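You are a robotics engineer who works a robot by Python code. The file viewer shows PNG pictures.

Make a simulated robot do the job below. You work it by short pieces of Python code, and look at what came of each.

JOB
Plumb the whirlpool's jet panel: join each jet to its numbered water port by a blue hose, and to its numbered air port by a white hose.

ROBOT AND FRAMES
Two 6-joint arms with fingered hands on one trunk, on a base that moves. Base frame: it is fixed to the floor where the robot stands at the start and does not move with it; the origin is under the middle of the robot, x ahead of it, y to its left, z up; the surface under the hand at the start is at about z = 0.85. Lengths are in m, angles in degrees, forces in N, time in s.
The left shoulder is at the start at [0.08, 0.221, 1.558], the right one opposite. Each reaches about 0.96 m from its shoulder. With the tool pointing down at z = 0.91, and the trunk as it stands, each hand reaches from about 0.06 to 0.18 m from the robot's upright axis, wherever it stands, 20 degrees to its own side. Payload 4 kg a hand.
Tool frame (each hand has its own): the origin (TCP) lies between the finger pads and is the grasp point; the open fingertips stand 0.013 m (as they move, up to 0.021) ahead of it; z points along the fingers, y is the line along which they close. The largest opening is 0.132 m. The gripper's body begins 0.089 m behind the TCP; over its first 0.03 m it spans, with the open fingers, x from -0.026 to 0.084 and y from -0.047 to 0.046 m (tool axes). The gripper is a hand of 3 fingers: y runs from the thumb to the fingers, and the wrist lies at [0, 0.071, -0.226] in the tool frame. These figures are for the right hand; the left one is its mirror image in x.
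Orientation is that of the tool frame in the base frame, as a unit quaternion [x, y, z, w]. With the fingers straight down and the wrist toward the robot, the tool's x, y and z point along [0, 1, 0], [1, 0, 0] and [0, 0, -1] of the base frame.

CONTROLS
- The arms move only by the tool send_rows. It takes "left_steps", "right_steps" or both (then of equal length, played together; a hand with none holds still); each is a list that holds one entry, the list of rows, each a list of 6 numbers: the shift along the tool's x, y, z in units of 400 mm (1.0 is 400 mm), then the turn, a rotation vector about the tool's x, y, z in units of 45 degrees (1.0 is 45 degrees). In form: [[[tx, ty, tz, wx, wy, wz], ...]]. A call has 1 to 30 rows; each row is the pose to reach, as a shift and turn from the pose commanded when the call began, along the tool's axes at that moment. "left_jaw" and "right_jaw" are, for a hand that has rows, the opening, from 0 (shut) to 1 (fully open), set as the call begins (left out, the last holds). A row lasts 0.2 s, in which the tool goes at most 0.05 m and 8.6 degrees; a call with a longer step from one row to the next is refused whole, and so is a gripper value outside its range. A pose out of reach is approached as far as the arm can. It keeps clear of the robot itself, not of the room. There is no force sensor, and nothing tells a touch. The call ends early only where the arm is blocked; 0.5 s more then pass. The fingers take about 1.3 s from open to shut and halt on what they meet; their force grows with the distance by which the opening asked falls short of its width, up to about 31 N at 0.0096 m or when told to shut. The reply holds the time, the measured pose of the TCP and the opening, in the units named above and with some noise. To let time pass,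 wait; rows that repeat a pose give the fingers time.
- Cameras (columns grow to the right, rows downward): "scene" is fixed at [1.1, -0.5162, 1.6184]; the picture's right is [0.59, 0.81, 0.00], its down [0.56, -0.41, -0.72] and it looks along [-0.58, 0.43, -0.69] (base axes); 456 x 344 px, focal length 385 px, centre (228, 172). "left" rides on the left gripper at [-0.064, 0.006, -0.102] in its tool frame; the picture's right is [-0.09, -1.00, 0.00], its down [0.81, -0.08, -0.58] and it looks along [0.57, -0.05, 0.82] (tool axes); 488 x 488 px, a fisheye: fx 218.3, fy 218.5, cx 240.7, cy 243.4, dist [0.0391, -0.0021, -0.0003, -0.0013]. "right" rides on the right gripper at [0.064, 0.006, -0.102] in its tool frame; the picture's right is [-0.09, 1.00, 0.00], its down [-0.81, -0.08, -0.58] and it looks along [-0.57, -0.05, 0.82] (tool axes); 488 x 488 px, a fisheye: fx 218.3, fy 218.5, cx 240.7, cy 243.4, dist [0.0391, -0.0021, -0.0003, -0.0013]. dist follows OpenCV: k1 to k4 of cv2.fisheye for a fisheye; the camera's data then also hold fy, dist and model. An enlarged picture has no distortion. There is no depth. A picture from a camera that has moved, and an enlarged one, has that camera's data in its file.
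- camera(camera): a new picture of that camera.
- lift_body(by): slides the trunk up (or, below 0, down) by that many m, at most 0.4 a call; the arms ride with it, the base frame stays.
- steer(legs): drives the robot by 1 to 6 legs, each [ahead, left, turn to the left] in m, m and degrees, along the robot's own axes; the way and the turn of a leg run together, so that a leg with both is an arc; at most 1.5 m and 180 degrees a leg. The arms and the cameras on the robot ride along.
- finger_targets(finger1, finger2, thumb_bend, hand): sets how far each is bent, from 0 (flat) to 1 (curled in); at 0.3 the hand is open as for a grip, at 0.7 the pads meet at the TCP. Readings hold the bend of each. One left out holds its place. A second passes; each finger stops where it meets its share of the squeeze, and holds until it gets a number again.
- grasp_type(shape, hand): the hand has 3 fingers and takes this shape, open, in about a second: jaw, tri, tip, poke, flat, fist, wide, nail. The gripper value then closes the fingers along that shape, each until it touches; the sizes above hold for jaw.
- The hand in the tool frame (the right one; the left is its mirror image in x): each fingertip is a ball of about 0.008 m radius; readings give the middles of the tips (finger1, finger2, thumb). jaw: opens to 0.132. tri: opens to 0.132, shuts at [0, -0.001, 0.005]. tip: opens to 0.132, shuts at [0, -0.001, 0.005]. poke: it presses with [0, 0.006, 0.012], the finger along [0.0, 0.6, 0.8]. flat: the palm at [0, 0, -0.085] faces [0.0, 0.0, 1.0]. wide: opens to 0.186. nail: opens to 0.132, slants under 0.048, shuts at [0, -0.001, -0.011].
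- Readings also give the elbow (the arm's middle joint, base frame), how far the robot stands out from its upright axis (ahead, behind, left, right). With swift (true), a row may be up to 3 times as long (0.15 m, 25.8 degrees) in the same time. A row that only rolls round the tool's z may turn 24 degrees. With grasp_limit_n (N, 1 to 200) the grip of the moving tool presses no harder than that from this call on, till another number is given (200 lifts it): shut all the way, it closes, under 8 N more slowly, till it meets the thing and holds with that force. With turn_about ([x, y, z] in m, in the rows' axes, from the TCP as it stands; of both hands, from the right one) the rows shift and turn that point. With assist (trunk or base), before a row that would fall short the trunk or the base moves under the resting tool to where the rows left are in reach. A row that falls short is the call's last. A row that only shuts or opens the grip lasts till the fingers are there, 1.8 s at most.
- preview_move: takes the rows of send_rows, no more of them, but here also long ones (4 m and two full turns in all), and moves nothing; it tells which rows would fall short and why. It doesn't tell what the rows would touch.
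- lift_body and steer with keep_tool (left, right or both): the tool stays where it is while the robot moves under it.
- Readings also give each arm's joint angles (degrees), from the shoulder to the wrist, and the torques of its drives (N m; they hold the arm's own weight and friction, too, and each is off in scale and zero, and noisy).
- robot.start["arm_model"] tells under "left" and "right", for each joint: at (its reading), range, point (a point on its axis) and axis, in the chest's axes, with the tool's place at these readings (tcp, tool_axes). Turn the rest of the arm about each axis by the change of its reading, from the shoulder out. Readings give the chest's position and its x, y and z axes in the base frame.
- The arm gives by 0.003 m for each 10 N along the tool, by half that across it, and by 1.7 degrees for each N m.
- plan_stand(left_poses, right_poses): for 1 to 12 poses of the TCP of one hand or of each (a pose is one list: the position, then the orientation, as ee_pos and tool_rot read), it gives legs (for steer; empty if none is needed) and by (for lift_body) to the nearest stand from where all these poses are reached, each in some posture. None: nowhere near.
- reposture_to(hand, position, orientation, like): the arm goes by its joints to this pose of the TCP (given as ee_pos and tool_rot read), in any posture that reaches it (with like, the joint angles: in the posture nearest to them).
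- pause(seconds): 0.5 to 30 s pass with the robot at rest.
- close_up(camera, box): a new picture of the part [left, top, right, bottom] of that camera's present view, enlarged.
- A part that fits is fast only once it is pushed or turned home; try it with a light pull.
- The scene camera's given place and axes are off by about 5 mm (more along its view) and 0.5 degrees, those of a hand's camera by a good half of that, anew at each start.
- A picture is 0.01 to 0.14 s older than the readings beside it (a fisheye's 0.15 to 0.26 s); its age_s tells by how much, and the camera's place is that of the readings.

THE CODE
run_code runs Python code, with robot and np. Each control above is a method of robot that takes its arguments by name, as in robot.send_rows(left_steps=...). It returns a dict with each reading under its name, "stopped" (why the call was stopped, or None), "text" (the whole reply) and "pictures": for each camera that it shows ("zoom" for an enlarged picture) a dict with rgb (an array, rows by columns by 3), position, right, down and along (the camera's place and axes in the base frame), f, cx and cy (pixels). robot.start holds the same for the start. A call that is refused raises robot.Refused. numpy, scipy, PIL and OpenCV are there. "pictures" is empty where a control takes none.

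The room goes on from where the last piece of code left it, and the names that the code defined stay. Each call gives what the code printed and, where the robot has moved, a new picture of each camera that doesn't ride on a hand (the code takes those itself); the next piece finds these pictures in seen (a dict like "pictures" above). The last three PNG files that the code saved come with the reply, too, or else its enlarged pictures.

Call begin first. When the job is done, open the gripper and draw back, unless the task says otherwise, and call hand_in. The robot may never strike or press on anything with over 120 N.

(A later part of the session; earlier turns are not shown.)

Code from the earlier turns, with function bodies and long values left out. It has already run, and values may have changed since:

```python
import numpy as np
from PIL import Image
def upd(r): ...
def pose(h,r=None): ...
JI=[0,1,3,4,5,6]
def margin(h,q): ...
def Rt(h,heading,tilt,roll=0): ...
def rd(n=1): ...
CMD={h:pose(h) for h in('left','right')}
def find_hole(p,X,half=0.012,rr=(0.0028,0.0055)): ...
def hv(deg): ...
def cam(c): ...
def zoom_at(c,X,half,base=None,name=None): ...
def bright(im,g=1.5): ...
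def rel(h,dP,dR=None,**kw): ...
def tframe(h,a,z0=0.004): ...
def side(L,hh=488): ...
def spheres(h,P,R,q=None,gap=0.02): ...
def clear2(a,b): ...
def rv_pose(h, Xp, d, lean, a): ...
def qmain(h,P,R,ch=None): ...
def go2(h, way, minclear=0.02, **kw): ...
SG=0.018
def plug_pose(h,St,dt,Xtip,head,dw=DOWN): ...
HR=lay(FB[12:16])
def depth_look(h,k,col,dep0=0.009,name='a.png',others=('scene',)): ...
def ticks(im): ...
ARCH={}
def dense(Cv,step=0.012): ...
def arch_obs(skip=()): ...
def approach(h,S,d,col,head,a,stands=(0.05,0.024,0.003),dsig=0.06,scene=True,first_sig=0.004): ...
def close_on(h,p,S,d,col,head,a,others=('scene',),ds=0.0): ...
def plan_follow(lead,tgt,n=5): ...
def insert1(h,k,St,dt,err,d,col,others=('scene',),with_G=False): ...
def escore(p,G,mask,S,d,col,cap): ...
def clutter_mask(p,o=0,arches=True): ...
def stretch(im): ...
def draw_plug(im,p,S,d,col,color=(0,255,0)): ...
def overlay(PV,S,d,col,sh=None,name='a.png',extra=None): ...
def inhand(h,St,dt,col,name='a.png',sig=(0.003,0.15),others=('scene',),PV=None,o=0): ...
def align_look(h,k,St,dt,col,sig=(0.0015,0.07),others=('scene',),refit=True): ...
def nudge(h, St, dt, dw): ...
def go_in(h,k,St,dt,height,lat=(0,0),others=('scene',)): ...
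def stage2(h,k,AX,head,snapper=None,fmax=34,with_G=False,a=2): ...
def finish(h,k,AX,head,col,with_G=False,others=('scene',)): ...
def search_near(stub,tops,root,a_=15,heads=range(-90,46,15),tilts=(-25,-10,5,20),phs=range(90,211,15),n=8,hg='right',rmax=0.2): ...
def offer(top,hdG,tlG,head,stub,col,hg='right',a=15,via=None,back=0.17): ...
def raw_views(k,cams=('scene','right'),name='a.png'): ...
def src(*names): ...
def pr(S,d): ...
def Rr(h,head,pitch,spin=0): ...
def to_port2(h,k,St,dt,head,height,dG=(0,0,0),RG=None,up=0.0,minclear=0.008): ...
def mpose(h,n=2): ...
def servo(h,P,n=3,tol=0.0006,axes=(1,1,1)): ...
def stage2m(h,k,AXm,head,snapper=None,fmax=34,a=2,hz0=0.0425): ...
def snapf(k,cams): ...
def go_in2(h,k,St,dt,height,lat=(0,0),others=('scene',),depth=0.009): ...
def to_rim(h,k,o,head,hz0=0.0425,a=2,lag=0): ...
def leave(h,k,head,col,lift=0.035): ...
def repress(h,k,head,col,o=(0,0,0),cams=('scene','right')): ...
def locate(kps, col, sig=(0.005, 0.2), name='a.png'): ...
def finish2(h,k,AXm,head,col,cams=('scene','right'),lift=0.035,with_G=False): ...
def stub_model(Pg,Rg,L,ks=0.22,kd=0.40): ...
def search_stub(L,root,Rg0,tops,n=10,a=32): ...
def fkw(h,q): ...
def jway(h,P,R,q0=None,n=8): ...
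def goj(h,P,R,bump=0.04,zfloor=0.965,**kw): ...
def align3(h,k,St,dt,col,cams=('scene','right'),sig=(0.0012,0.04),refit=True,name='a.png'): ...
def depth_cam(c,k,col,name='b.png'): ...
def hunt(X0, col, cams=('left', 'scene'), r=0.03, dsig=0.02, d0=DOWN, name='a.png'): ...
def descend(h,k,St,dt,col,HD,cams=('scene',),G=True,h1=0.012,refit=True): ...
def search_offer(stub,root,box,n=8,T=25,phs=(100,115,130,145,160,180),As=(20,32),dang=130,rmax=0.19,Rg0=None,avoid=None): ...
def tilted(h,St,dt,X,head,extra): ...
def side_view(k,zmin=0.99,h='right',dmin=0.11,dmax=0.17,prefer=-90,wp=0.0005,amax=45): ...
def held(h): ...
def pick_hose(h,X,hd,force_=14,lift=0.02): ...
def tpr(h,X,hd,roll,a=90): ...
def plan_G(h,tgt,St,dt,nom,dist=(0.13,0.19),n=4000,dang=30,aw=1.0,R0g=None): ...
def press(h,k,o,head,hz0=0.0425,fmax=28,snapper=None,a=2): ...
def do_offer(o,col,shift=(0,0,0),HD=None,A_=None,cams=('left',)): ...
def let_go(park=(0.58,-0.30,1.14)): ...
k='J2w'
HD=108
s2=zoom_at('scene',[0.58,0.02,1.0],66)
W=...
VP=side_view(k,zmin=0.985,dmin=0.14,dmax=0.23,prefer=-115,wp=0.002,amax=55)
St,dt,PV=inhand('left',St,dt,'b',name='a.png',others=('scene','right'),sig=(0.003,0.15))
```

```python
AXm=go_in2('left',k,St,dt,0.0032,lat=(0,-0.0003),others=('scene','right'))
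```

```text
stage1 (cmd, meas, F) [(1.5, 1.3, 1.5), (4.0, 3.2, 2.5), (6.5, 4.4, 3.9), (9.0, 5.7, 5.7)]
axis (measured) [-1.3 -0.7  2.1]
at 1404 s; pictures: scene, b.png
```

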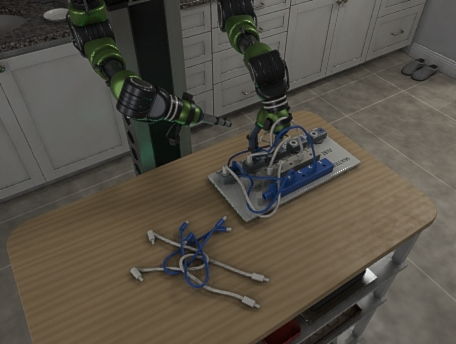

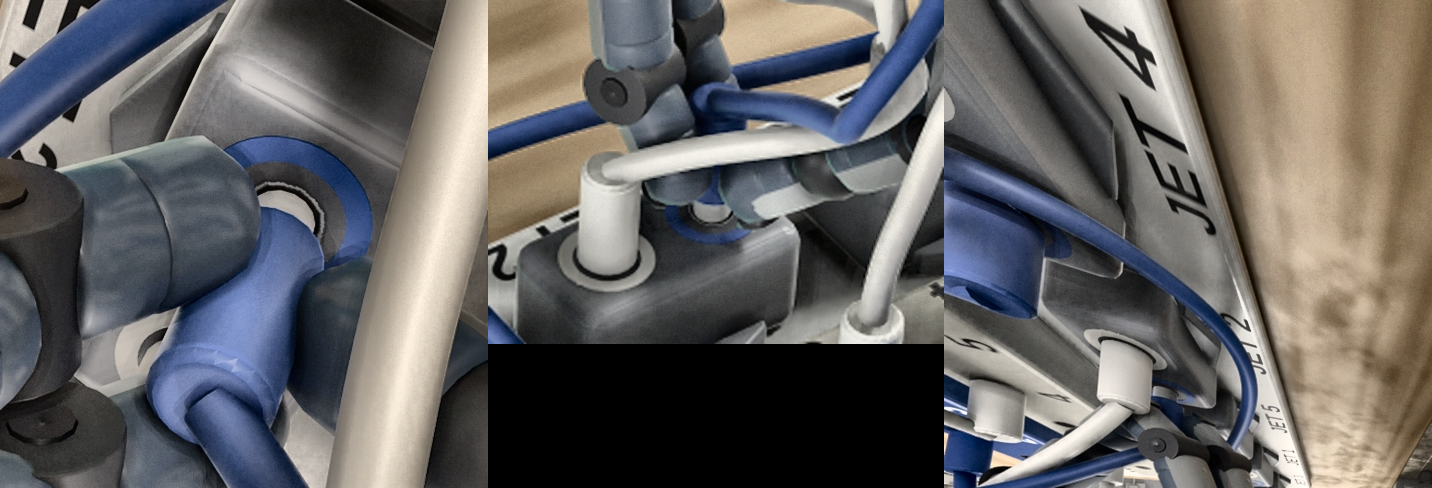

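```python
AWAY=[None]
def leave(h,k,head,col,lift=0.035):
    aw=head if AWAY[0] is None else AWAY[0]
    P,R=CMD[h]; go2(h,[(P+[0,0,0.02]+0.01*hv(aw),R),(P+0.035*hv(aw)+[0,0,lift],R)],step=0.015,minclear=0.0,quiet=True); rd()
    return depth_look(h,k,col,dep0=0.0115)
AWAY[0]=200
S,d,PV=finish2('left',k,AXm,HD,'b',cams=('scene','right'))
```

```text
servo [-0.5 -0.1  0.4]
press (tips above face, F, x, y) [(39.5, 11.0, 1.0, -0.5), (39.0, 16.0, 0.7, -1.2), (37.1, 16.0, -0.0, -1.0), (37.4, 21.0, 0.4, -0.6), (37.0, 21.0, -1.5, 1.5), (35.8, 24.0, 0.5, -0.1), (35.5, 25.0, 0.9, -0.3), (34.7, 25.0, 0.2, -0.6)]
press (tips above face, F, x, y) [(40.3, 9.0, -0.1, -0.2), (38.3, 14.0, -0.1, -1.1), (37.6, 17.0, 1.2, -0.8), (36.7, 19.0, -0.3, 0.2), (36.4, 24.0, -0.3, 0.1), (35.3, 22.0, 0.7, 0.5), (34.2, 23.0, -1.0, -0.1), (33.3, 25.0, -0.1, -0.4)]
press (tips above face, F, x, y) [(40.3, 8.0, -0.3, -0.5), (39.1, 10.0, 2.1, -1.5), (36.5, 14.0, 1.2, -0.1), (35.4, 14.0, -0.9, -0.4), (33.0, 20.0, 0.7, 1.3), (32.4, 18.0, -1.9, -1.0), (32.2, 24.0, 0.1, 0.6), (32.1, 24.0, 0.3, 0.7), (31.8, 25.0, 0.2, 0.5), (32.0, 25.0, -0.2, -0.2)]
J2w shoulder above face 0.1 mm tilt [-3.3  4.5] [0.57 0.28] []
at 1448 s; pictures: scene, b.png, a.png
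```

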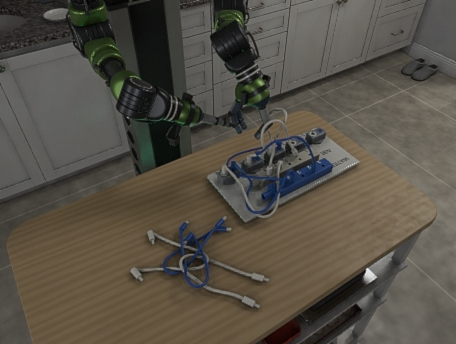

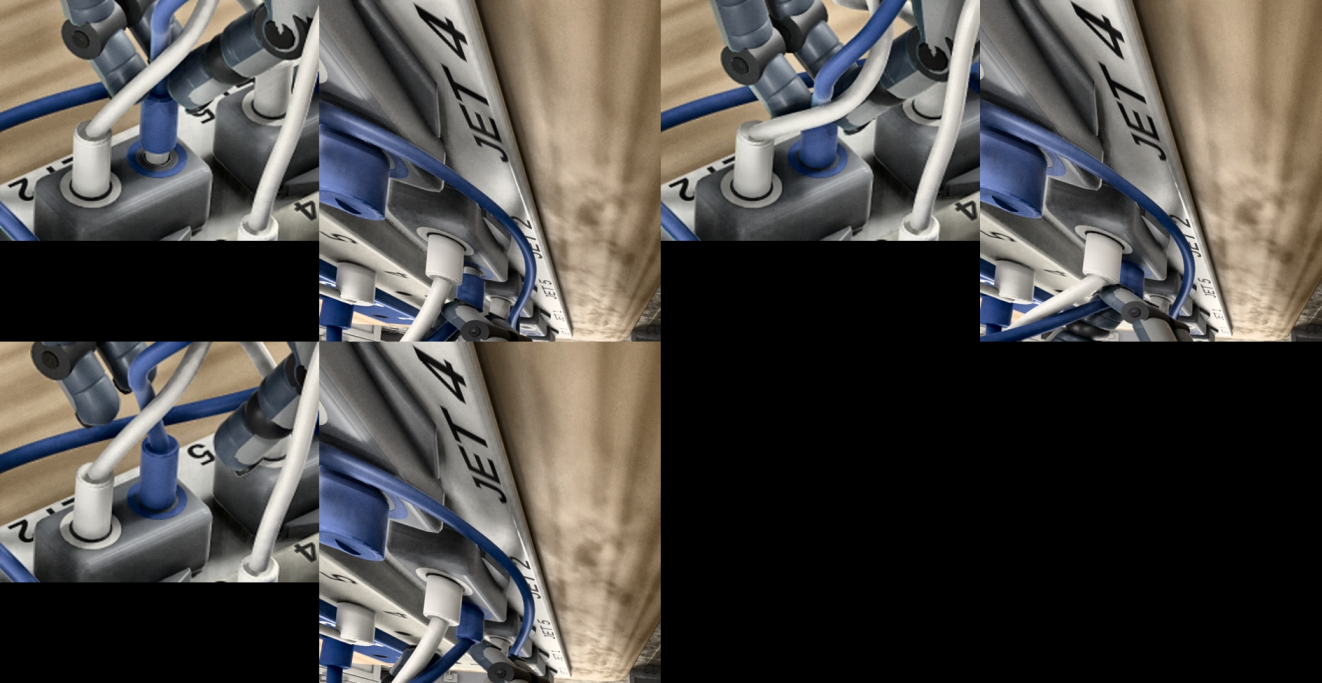

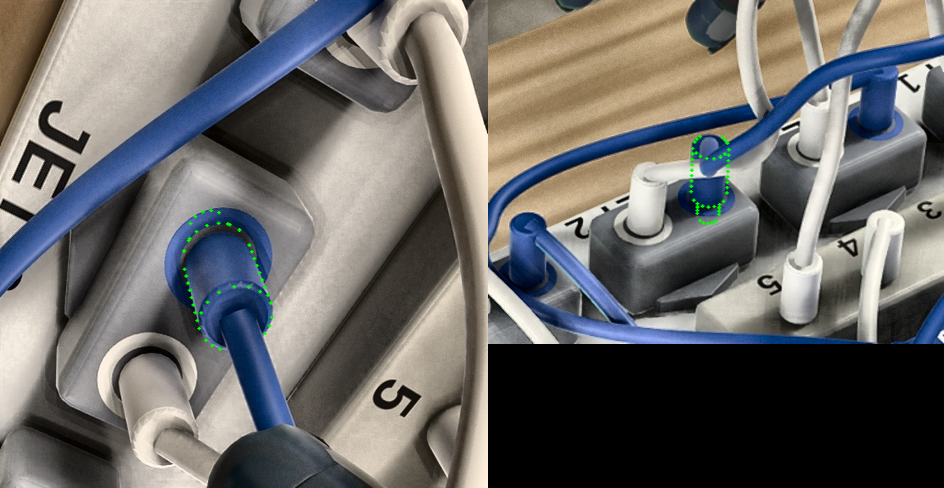

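```python
P,R=CMD['right']; go2('right',(P+[0,-0.06,0.02],R),step=0.03,minclear=0.0,quiet=True)
P,R=CMD['left']; go2('left',[(P+0.05*hv(190)+[0,0,0.01],R),(P+0.07*hv(170)+[0,0,0.07],Rt('left',110,-10)),(np.array([0.44,0.16,1.12]),Rt('left',112,-10))],step=0.02,jaw=0.3,minclear=0.0)
go2('right',(np.array([0.38,0.0,0.955]),Rt('right',-50,-50)),step=0.025)
rd(); L=[stretch(bright(zoom_at('scene',(HR['J2w']+HR['J2a'])/2+[0,0,0.012],14)['rgb'],1.3)),stretch(bright(zoom_at('right',(HR['J2w']+HR['J2a'])/2+[0,0,0.012],41)['rgb'],1.3))]
Image.fromarray(side([ticks(x) for x in L])).save('a.png')
s1=zoom_at('scene',[0.57,0.05,0.97],62); Image.fromarray(ticks(bright(s1['rgb'],1.4))).save('c.png')
```

```text
left at [0.4407 0.1591 1.1186] err mm [ 0.7 -0.9 -1.4] ang 0.3 gap 0.04 q [ -11.   -4.  138.  -13.  -95. -150.]
right at [ 0.3778 -0.0008  0.9564] err mm [-2.2 -0.8  1.4] ang 0.5 gap 0.132 q [ -7.  -4.  95.  60. -78. 159.]
at 1455 s; pictures: scene, a.png, c.png
```

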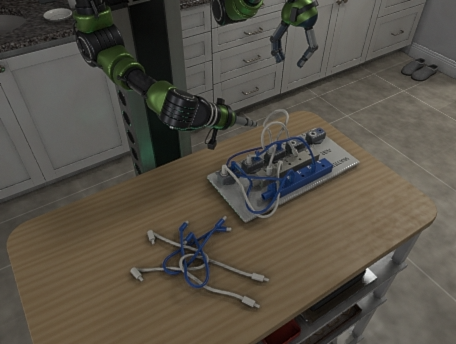

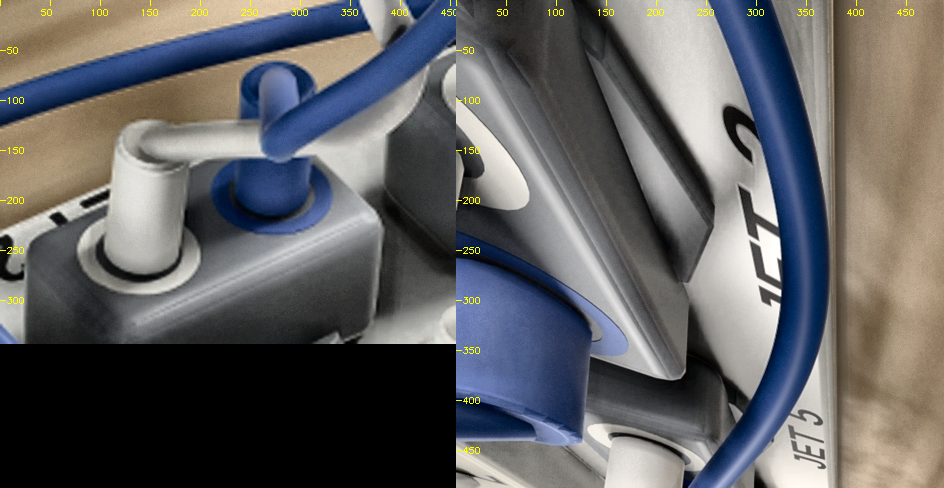

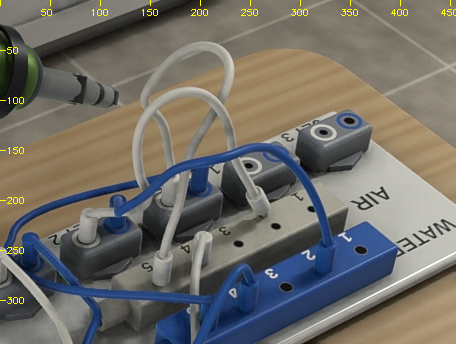

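```python
P,R=CMD['right']; go2('right',[(P+[0,0,0.04],R),(P+[0.0,-0.10,0.08],R),(np.array([0.52,-0.30,1.12]),Rt('right',-45,-5))],step=0.025)
go2('left',(np.array([0.54,0.21,1.06]),Rt('left',112,-25)),step=0.03,jaw=0.8); upd(robot.pause(seconds=1))
s1=zoom_at('scene',[0.57,0.07,0.97],52); pl=zoom_at('left',[0.565,0.06,0.97],95)
Image.fromarray(side([ticks(bright(s['rgb'],1.4)) for s in(s1,pl)])).save('c.png')
s2=zoom_at('scene',[0.57,0.11,0.92],18); p2=zoom_at('left',[0.565,0.11,0.92],41)
Image.fromarray(side([ticks(bright(s['rgb'],1.4)) for s in(s2,p2)])).save('a.png')
```

```text
right at [ 0.5198 -0.3001  1.1183] err mm [-0.2 -0.1 -1.7] ang 0.5 gap 0.132 q [  20.   15.  114.   40. -108.  138.]
left at [0.5398 0.2089 1.0591] err mm [-0.2 -1.1 -0.9] ang 0.4 gap 0.1069 q [   8.    1.  118.   10.  -74. -156.]
at 1462 s; pictures: scene, c.png, a.png
```

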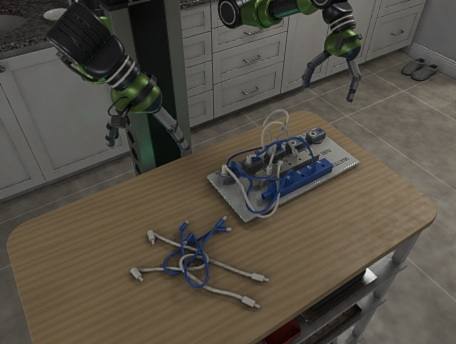

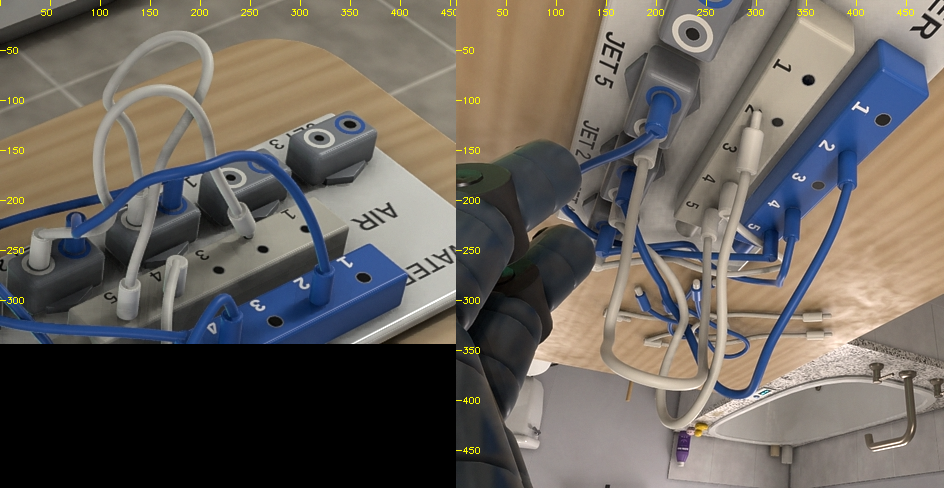

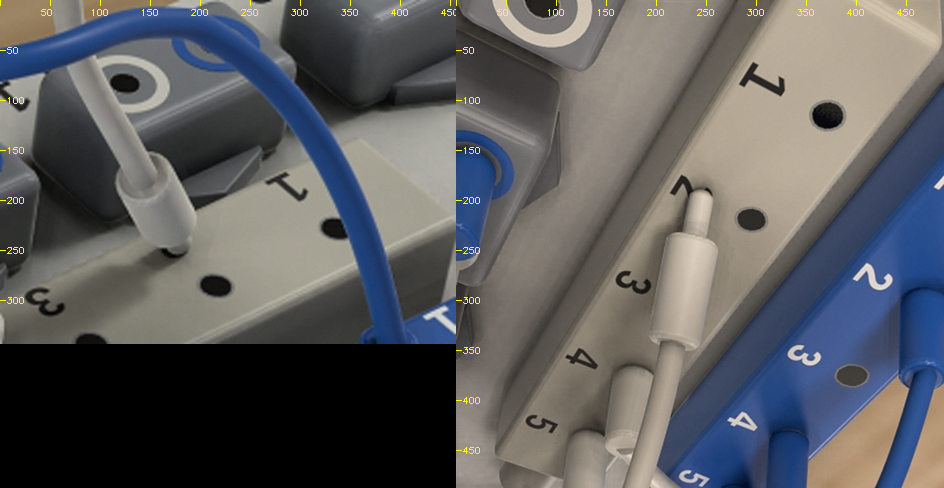

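```python
S,d=locate([('left',p2,(219,340),(245,192)),('scene',s2,(141,178),(176,248))],'w',sig=(0.003,0.12),name='b.png')
print((S-HR['A2'])*1000)
for HD in (96,105,115):
  for A_ in (22,32,42):
    P,R=rv_pose('left',S-SG*d,d,hv(HD),A_); q=qmain('left',P,R); print(HD,A_,np.round(q[JI]),round(margin('left',q)),np.round(R[:,2],2))
```

```text
(array([0.5659, 0.0876, 0.9265]), [0.9, 0.9]) (array([0.5627, 0.106 , 0.894 ]), [0.5, 0.5]) len 37.5
S [0.5641 0.1009 0.9051] d [-0.0762  0.5226 -0.8491] [0.64 0.59] from G [ 0.0442  0.4011 -0.2136]
[-13.1058  -6.5062  11.604 ]
96 22 [ -22.   13.   83.  -27.  -66. -151.] 21 [-0.04  0.17 -0.98]
96 32 [ -18.   10.   87.  -16.  -62. -153.] 19 [-0.02 -0.01 -1.  ]
96 42 [ -13.    8.   89.   -5.  -58. -156.] 16 [-0.01 -0.18 -0.98]
105 22 [ -24.   12.   83.  -36.  -67. -138.] 34 [ 0.03  0.18 -0.98]
105 32 [ -20.    8.   89.  -27.  -61. -139.] 33 [ 0.07  0.01 -1.  ]
105 42 [ -16.    5.   92.  -17.  -54. -141.] 31 [ 0.12 -0.16 -0.98]
115 22 [ -27.   11.   82.  -46.  -70. -124.] 45 [ 0.1   0.21 -0.97]
115 32 [ -23.    6.   89.  -39.  -62. -123.] 49 [ 0.17  0.05 -0.98]
115 42 [ -19.    2.   93.  -32.  -54. -123.] 49 [ 0.24 -0.11 -0.96]
at 1462 s; pictures: b.png
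```

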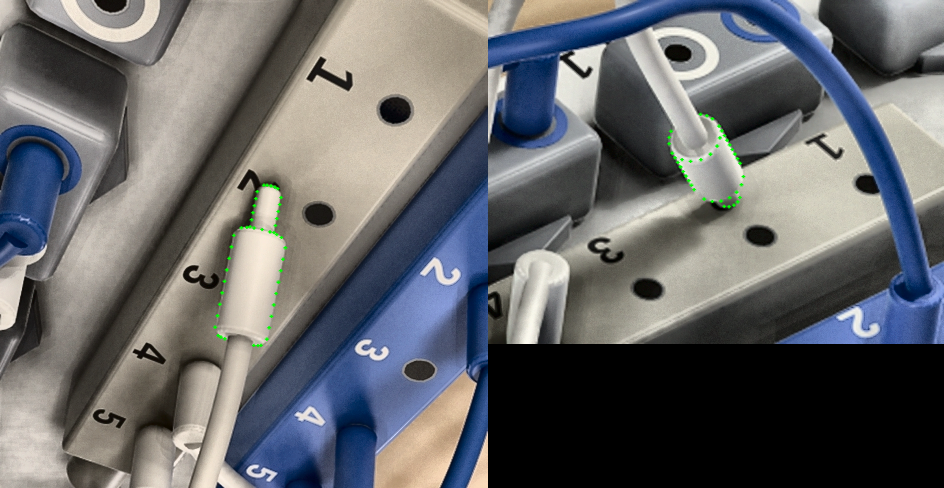

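```python
k='A2'; HD=102; A_=30
P,R=rv_pose('left',S-SG*d,d,hv(HD),A_)
go2('left',(P-0.07*(R@tframe('left',A_)[3]),R),step=0.025,jaw=0.22)
S,d,p=approach('left',S,d,'w',HD,A_,stands=(0.035,0.016,0.003),dsig=0.05,first_sig=0.003)
```

```text
left at [0.5532 0.1496 0.9617] err mm [-1.8 -0.3  0.3] ang 0.3 gap 0.0293 q [ -14.    4.  100.  -20.  -67. -154.]
0.035 [0.5639 0.0999 0.9039] [-0.08  0.51 -0.85] moved [-0.2 -1.  -1.3] [0.71 0.58]
0.016 [0.565  0.1011 0.9039] [-0.08  0.51 -0.85] moved [1.1 1.2 0. ] [0.69 0.58 0.7 ]
0.003 [0.5648 0.1013 0.9042] [-0.08  0.52 -0.85] moved [-0.2  0.2  0.4] [0.7  0.58 0.7 ]
in tool (array([0.0018, 0.0036, 0.0038]), array([-0.5056,  0.0001,  0.8628]))
at 1469 s; pictures: scene, a.png
```

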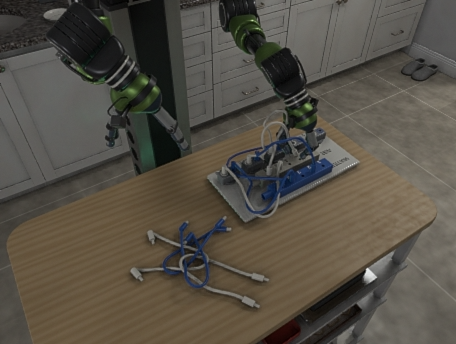

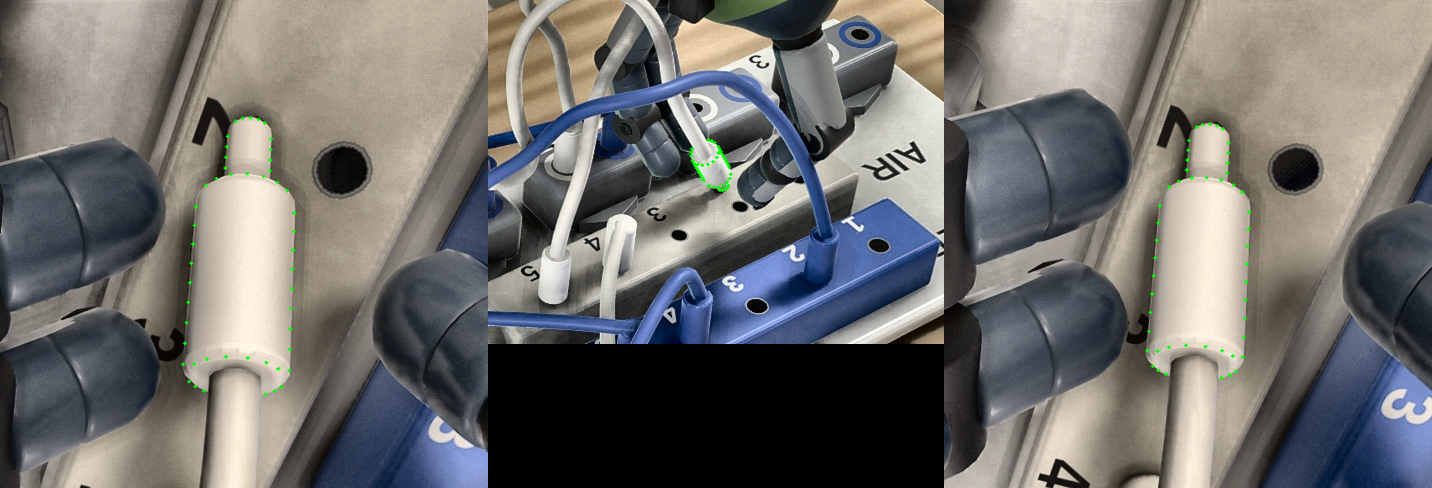

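```python
St,dt,PV=close_on('left',p,S,d,'w',HD,A_,ds=0.0)
rel('left',[0,0,0.012],step=0.006)
go2('left',plug_pose('left',St,dt,HR[k]+[0.001,0,0.02],HD),step=0.008,astep=3,quiet=True); upd(robot.pause(seconds=0.5))
St,dt,PV=inhand('left',St,dt,'w',name='b.png',sig=(0.002,0.15)); print(pose('left')[1]@dt)
```

```text
[[-0.012, 0.0108, 0.0048], [0.0124, 0.006, 0.0034], [0.0003, -0.0113, 0.0039]] 0.0051
in hand: shoulder [-10.7   0.3  20.7] dir [-0.484 -0.079  0.872] tip [-16.5  -0.6  31.1] a 29 s 18.3 q [0.67 0.37] sh [array([-0.6, -0.3,  0.3])]
in hand: shoulder [-11.1  -0.8  20.8] dir [-0.536 -0.139  0.833] tip [-17.6  -2.5  30.8] a 33 s 19.3 q [0.58 0.33] sh [array([-0.8,  0.2,  0.8])]
[ 0.0492  0.0782 -0.9957]
at 1477 s; pictures: scene, a.png, b.png
```

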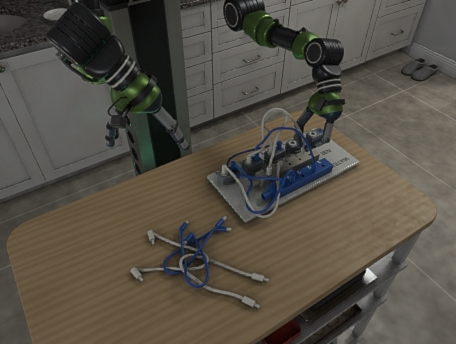

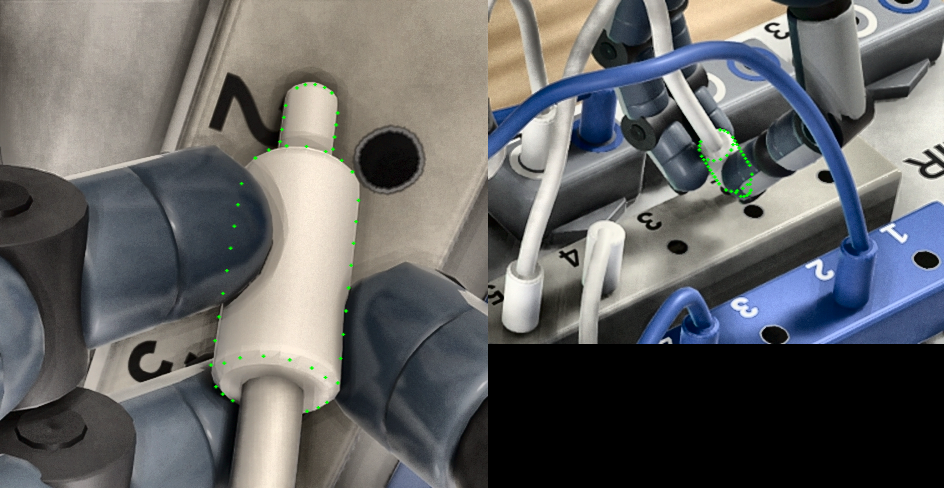

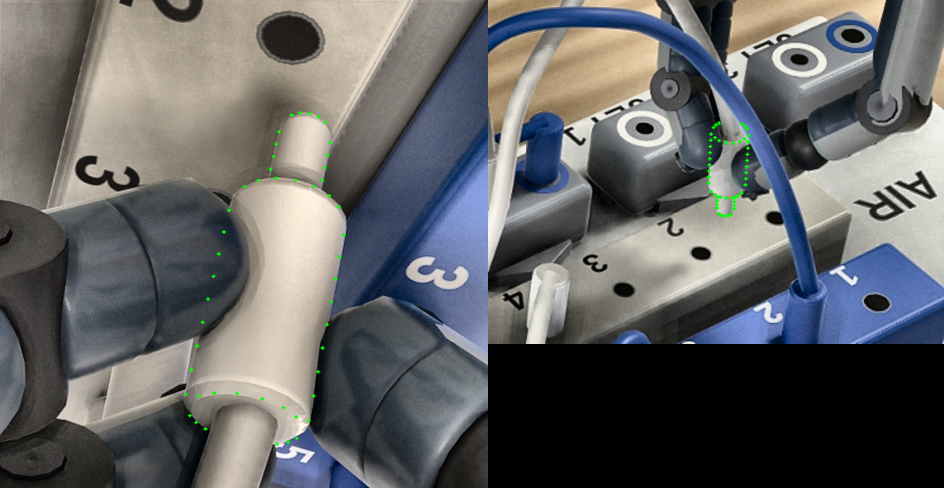

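```python
err,d=descend('left',k,St,dt,'w',HD,G=False)
```

```text
[('left', [0.5, -3.9, 0.2], 3, True), ('scene', [-0.8, -2.5, -0.2], 6, True)]
tip-hole: kinematic [1.8 5.  9.4] fitted [ 1.9  5.9 10. ] tilt [-0.3  0.7] [0.49 0.35]
[('left', [-0.7, -2.5, 0.8], 2, False), ('scene', [-1.3, -2.3, -0.3], 4, False)]
tip-hole: kinematic [-0.  -1.2  2.5] fitted [ 0.3 -0.9  2.7] tilt [ 0.2 -1.4] [0.57 0.31]
at 1480 s; pictures: scene, c.png, a.png, b.png
```

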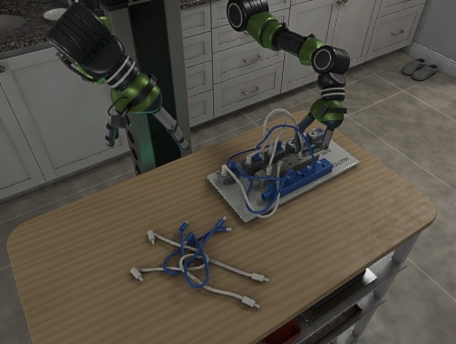

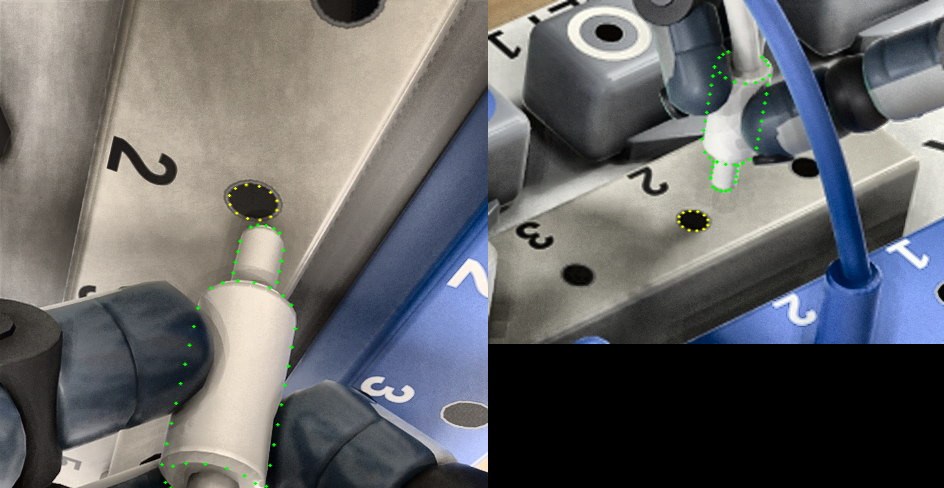

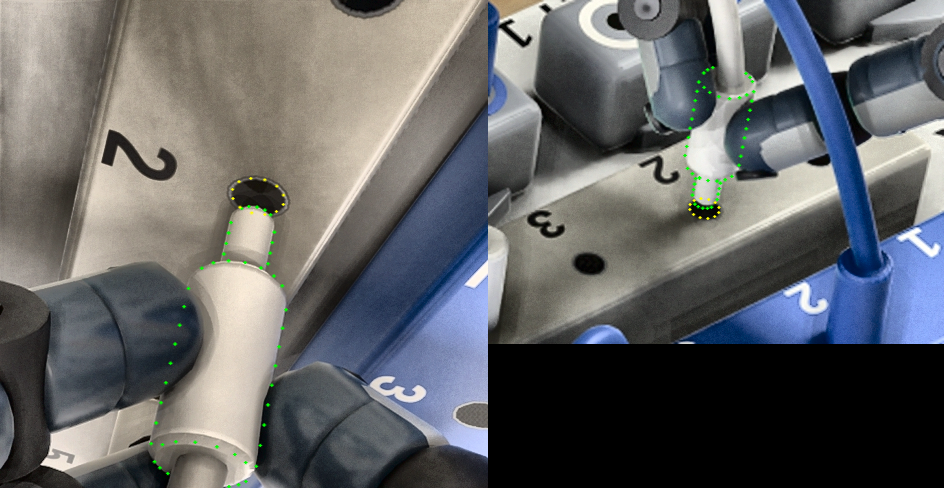

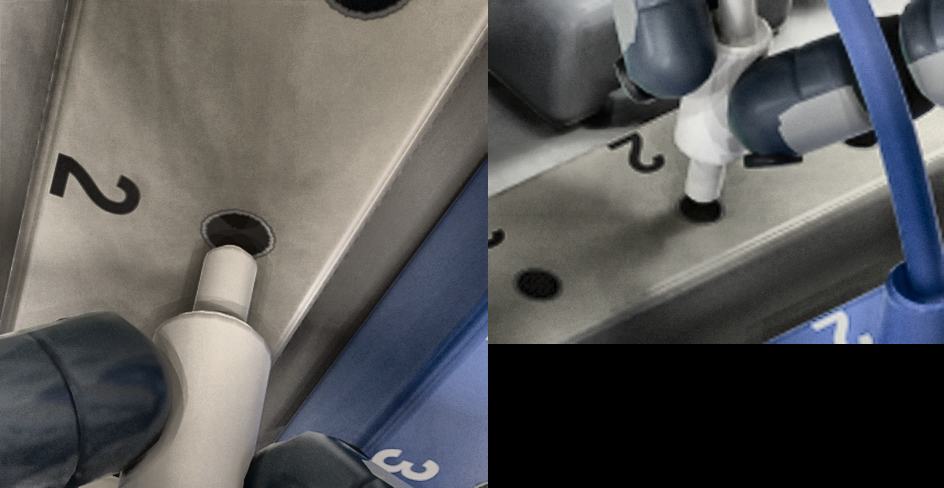

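```python
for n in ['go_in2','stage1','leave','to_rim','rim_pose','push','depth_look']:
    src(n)
rd()
s=cam('scene')
for kk in ['A1','W1','A2','A3','W3','J1w','J1a','J3w','J3a']:
    p=zoom_at('scene',HR[kk],20,s)
    f=find_hole(p,HR[kk]+[-0.001,-0.002,0],0.009)
    print(kk,None if f is None else (np.round((f[0]-HR[kk])*1000,1),round(f[1]*1000,1),round(f[2],2)))
l=cam('left')
Image.fromarray(side([bright(l['rgb'],1.2),zoom_at('scene',np.array([0.57,0.08,0.93]),110,s)['rgb']])).save('a.png')
Image.fromarray(side([stretch(bright(zoom_at(c,HR[k]+[0,0,0.006],41 if c!='scene' else 12)['rgb'],1.3)) for c in ('left','scene')])).save('b.png')
```

```text
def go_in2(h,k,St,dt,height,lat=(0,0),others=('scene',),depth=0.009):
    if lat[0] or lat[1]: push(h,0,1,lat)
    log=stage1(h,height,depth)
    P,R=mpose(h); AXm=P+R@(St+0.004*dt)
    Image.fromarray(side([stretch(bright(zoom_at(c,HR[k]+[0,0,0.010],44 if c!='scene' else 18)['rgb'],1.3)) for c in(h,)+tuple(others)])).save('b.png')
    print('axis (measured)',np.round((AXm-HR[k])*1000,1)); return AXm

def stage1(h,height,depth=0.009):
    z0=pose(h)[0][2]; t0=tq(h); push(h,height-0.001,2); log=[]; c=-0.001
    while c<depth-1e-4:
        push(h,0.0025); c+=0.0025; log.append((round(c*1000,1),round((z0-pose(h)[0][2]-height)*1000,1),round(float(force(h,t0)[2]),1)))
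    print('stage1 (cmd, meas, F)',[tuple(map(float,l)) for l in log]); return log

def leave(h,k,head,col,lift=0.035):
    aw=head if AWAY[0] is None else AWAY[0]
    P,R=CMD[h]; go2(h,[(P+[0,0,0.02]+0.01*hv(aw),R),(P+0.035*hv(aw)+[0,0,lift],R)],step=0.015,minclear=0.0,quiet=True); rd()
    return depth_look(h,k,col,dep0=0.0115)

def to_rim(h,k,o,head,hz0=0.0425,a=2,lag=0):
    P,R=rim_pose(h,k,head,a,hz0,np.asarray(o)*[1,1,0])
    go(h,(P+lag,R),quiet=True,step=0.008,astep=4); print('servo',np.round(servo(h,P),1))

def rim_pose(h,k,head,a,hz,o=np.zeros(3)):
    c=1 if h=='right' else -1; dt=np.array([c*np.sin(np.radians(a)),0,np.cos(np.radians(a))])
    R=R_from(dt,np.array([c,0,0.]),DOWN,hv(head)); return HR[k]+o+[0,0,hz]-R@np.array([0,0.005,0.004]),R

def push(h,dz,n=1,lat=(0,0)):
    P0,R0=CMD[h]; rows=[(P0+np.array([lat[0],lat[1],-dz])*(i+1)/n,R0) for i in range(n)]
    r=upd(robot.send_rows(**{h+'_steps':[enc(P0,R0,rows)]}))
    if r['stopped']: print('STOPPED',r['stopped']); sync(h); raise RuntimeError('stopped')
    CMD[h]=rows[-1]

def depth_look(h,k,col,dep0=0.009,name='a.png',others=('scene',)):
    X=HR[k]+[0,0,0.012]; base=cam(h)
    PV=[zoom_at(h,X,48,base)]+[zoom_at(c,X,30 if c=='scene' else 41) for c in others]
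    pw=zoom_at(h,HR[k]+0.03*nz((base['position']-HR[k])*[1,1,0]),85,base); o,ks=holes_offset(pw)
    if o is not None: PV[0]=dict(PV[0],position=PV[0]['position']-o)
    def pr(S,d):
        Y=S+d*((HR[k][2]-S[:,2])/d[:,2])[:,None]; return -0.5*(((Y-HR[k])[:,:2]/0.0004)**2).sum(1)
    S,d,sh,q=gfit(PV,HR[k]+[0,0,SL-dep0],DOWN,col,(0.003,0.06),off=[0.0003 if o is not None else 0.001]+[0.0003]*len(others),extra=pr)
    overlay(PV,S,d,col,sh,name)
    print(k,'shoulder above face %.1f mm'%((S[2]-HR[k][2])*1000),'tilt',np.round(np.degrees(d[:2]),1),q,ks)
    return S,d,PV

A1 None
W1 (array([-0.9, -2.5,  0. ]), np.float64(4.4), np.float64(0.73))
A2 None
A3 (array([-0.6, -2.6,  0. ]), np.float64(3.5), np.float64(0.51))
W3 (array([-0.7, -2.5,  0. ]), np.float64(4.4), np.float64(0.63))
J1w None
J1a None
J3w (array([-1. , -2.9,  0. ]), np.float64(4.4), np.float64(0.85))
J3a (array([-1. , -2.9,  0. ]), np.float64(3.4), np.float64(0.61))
at 1481 s; pictures: scene, a.png, b.png
```

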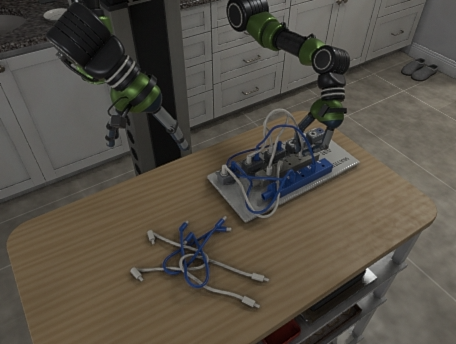

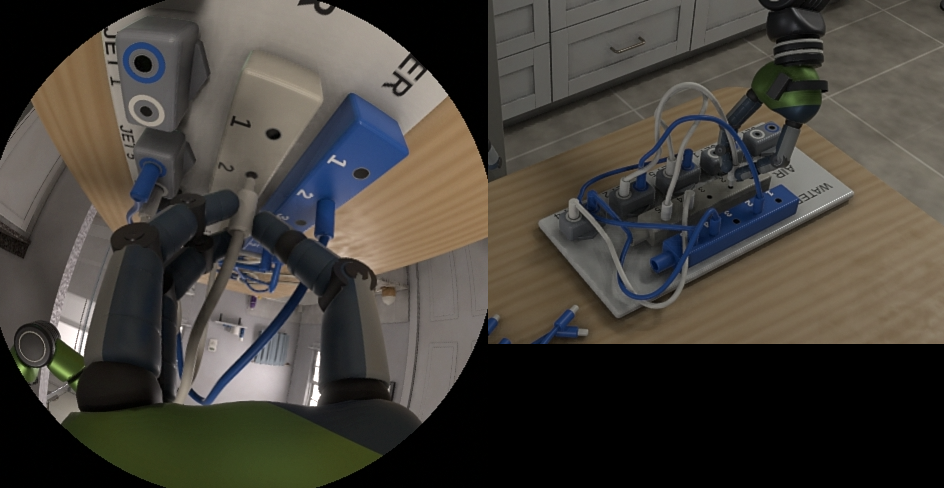

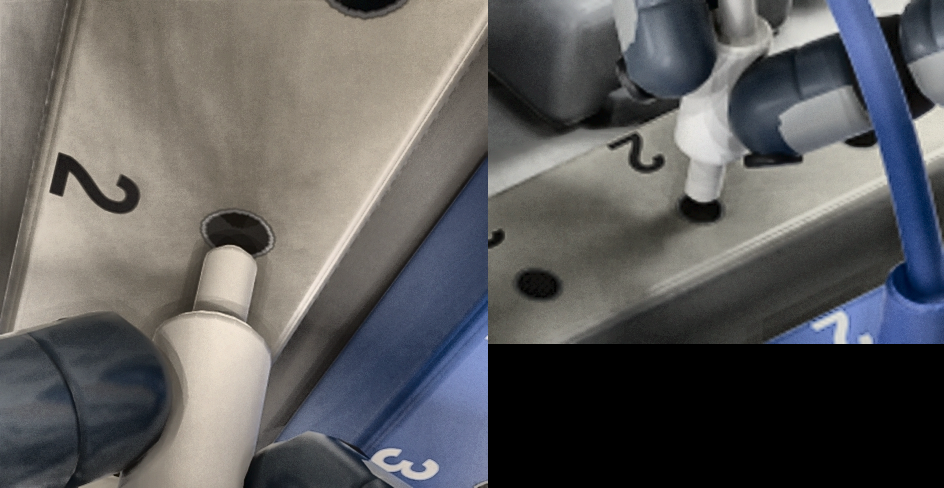

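```python
HR0={a:b.copy() for a,b in HR.items()}
for a in HR: HR[a]=HR0[a]+np.array([-0.0008,-0.0026,0])
AWAY[0]=None
err,d,PV=align3('left',k,St,dt,'w',cams=('scene',))
print(err)
```

```text
[('left', [0.1, 0.1, 0.8], 2, False), ('scene', [-0.2, 0.0, 0.1], 4, False)]
tip-hole: kinematic [ 0.1 -1.1  2.6] fitted [ 0.3 -0.8  2.8] tilt [ 0.1 -1.2] [0.56 0.31]
[ 0.0003 -0.0008  0.0028]
at 1481 s; pictures: scene, a.png
```

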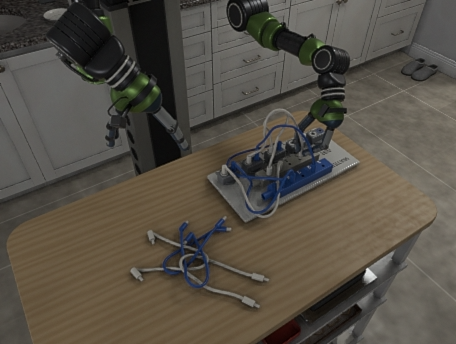

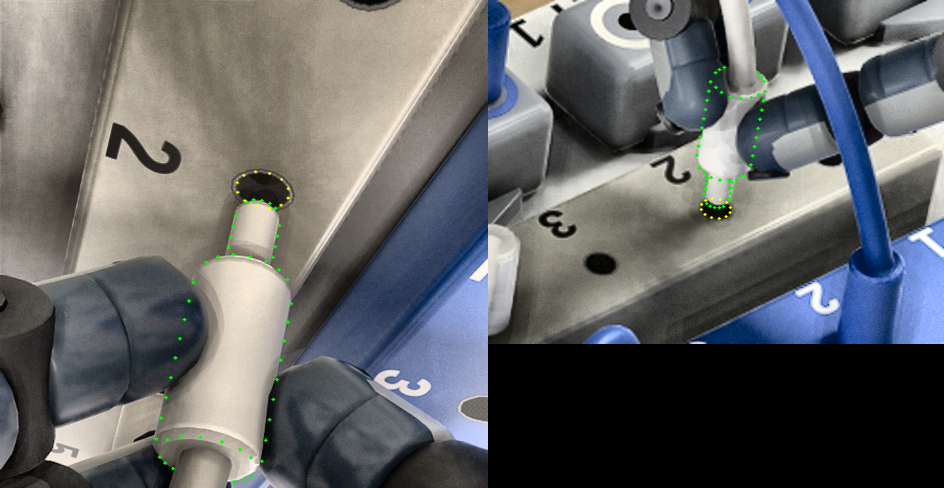

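```python
AXm=go_in2('left',k,St,dt,0.003,lat=(-0.0002,0.0008))
```

```text
stage1 (cmd, meas, F) [(1.5, 1.1, 0.3), (4.0, 4.2, 2.5), (6.5, 4.9, 4.6), (9.0, 7.8, 5.4)]
axis (measured) [ 0.6 -0.6  0.7]
at 1486 s; pictures: scene, b.png
```

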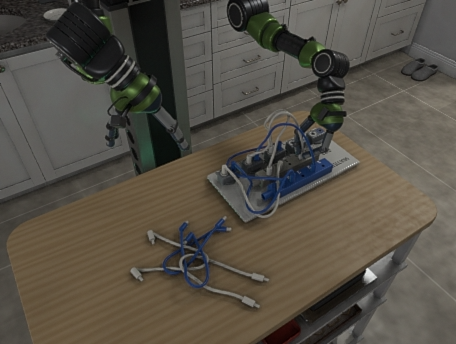

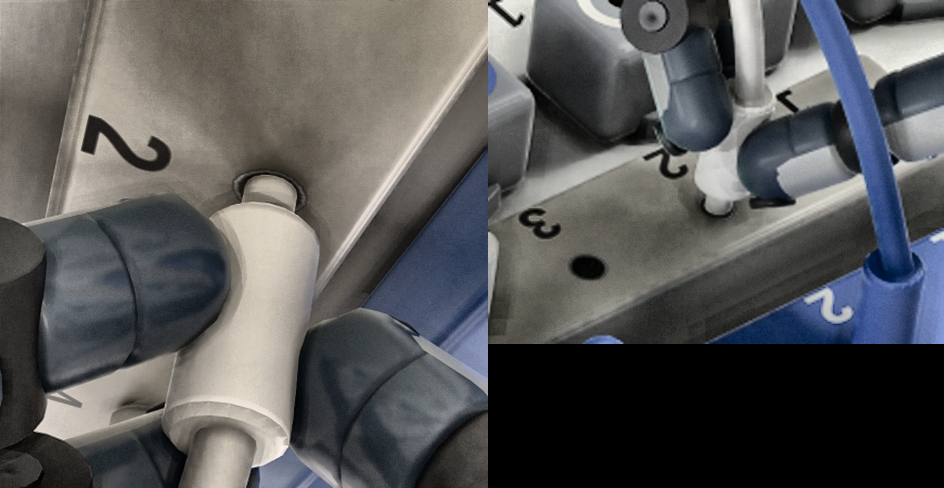

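```python
r=finish2('left',k,AXm,HD,'w',cams=('scene',))
```

```text
servo [-0.   1.  -0.3]
press (tips above face, F, x, y) [(37.6, 6.0, 1.7, 0.2), (36.8, 10.0, 0.1, 0.1), (35.7, 13.0, -1.6, -0.5), (31.9, 10.0, 0.6, -0.4), (31.7, 16.0, 0.4, -0.3), (29.7, 17.0, 0.4, 0.0), (29.4, 24.0, 0.6, -0.1)]
A2 shoulder above face 0.4 mm tilt [-0.2 -0.5] [0.55 0.34] ['A1', 'W1', 'W3', 'J1w', 'J1a']
at 1504 s; pictures: scene, b.png, a.png
```

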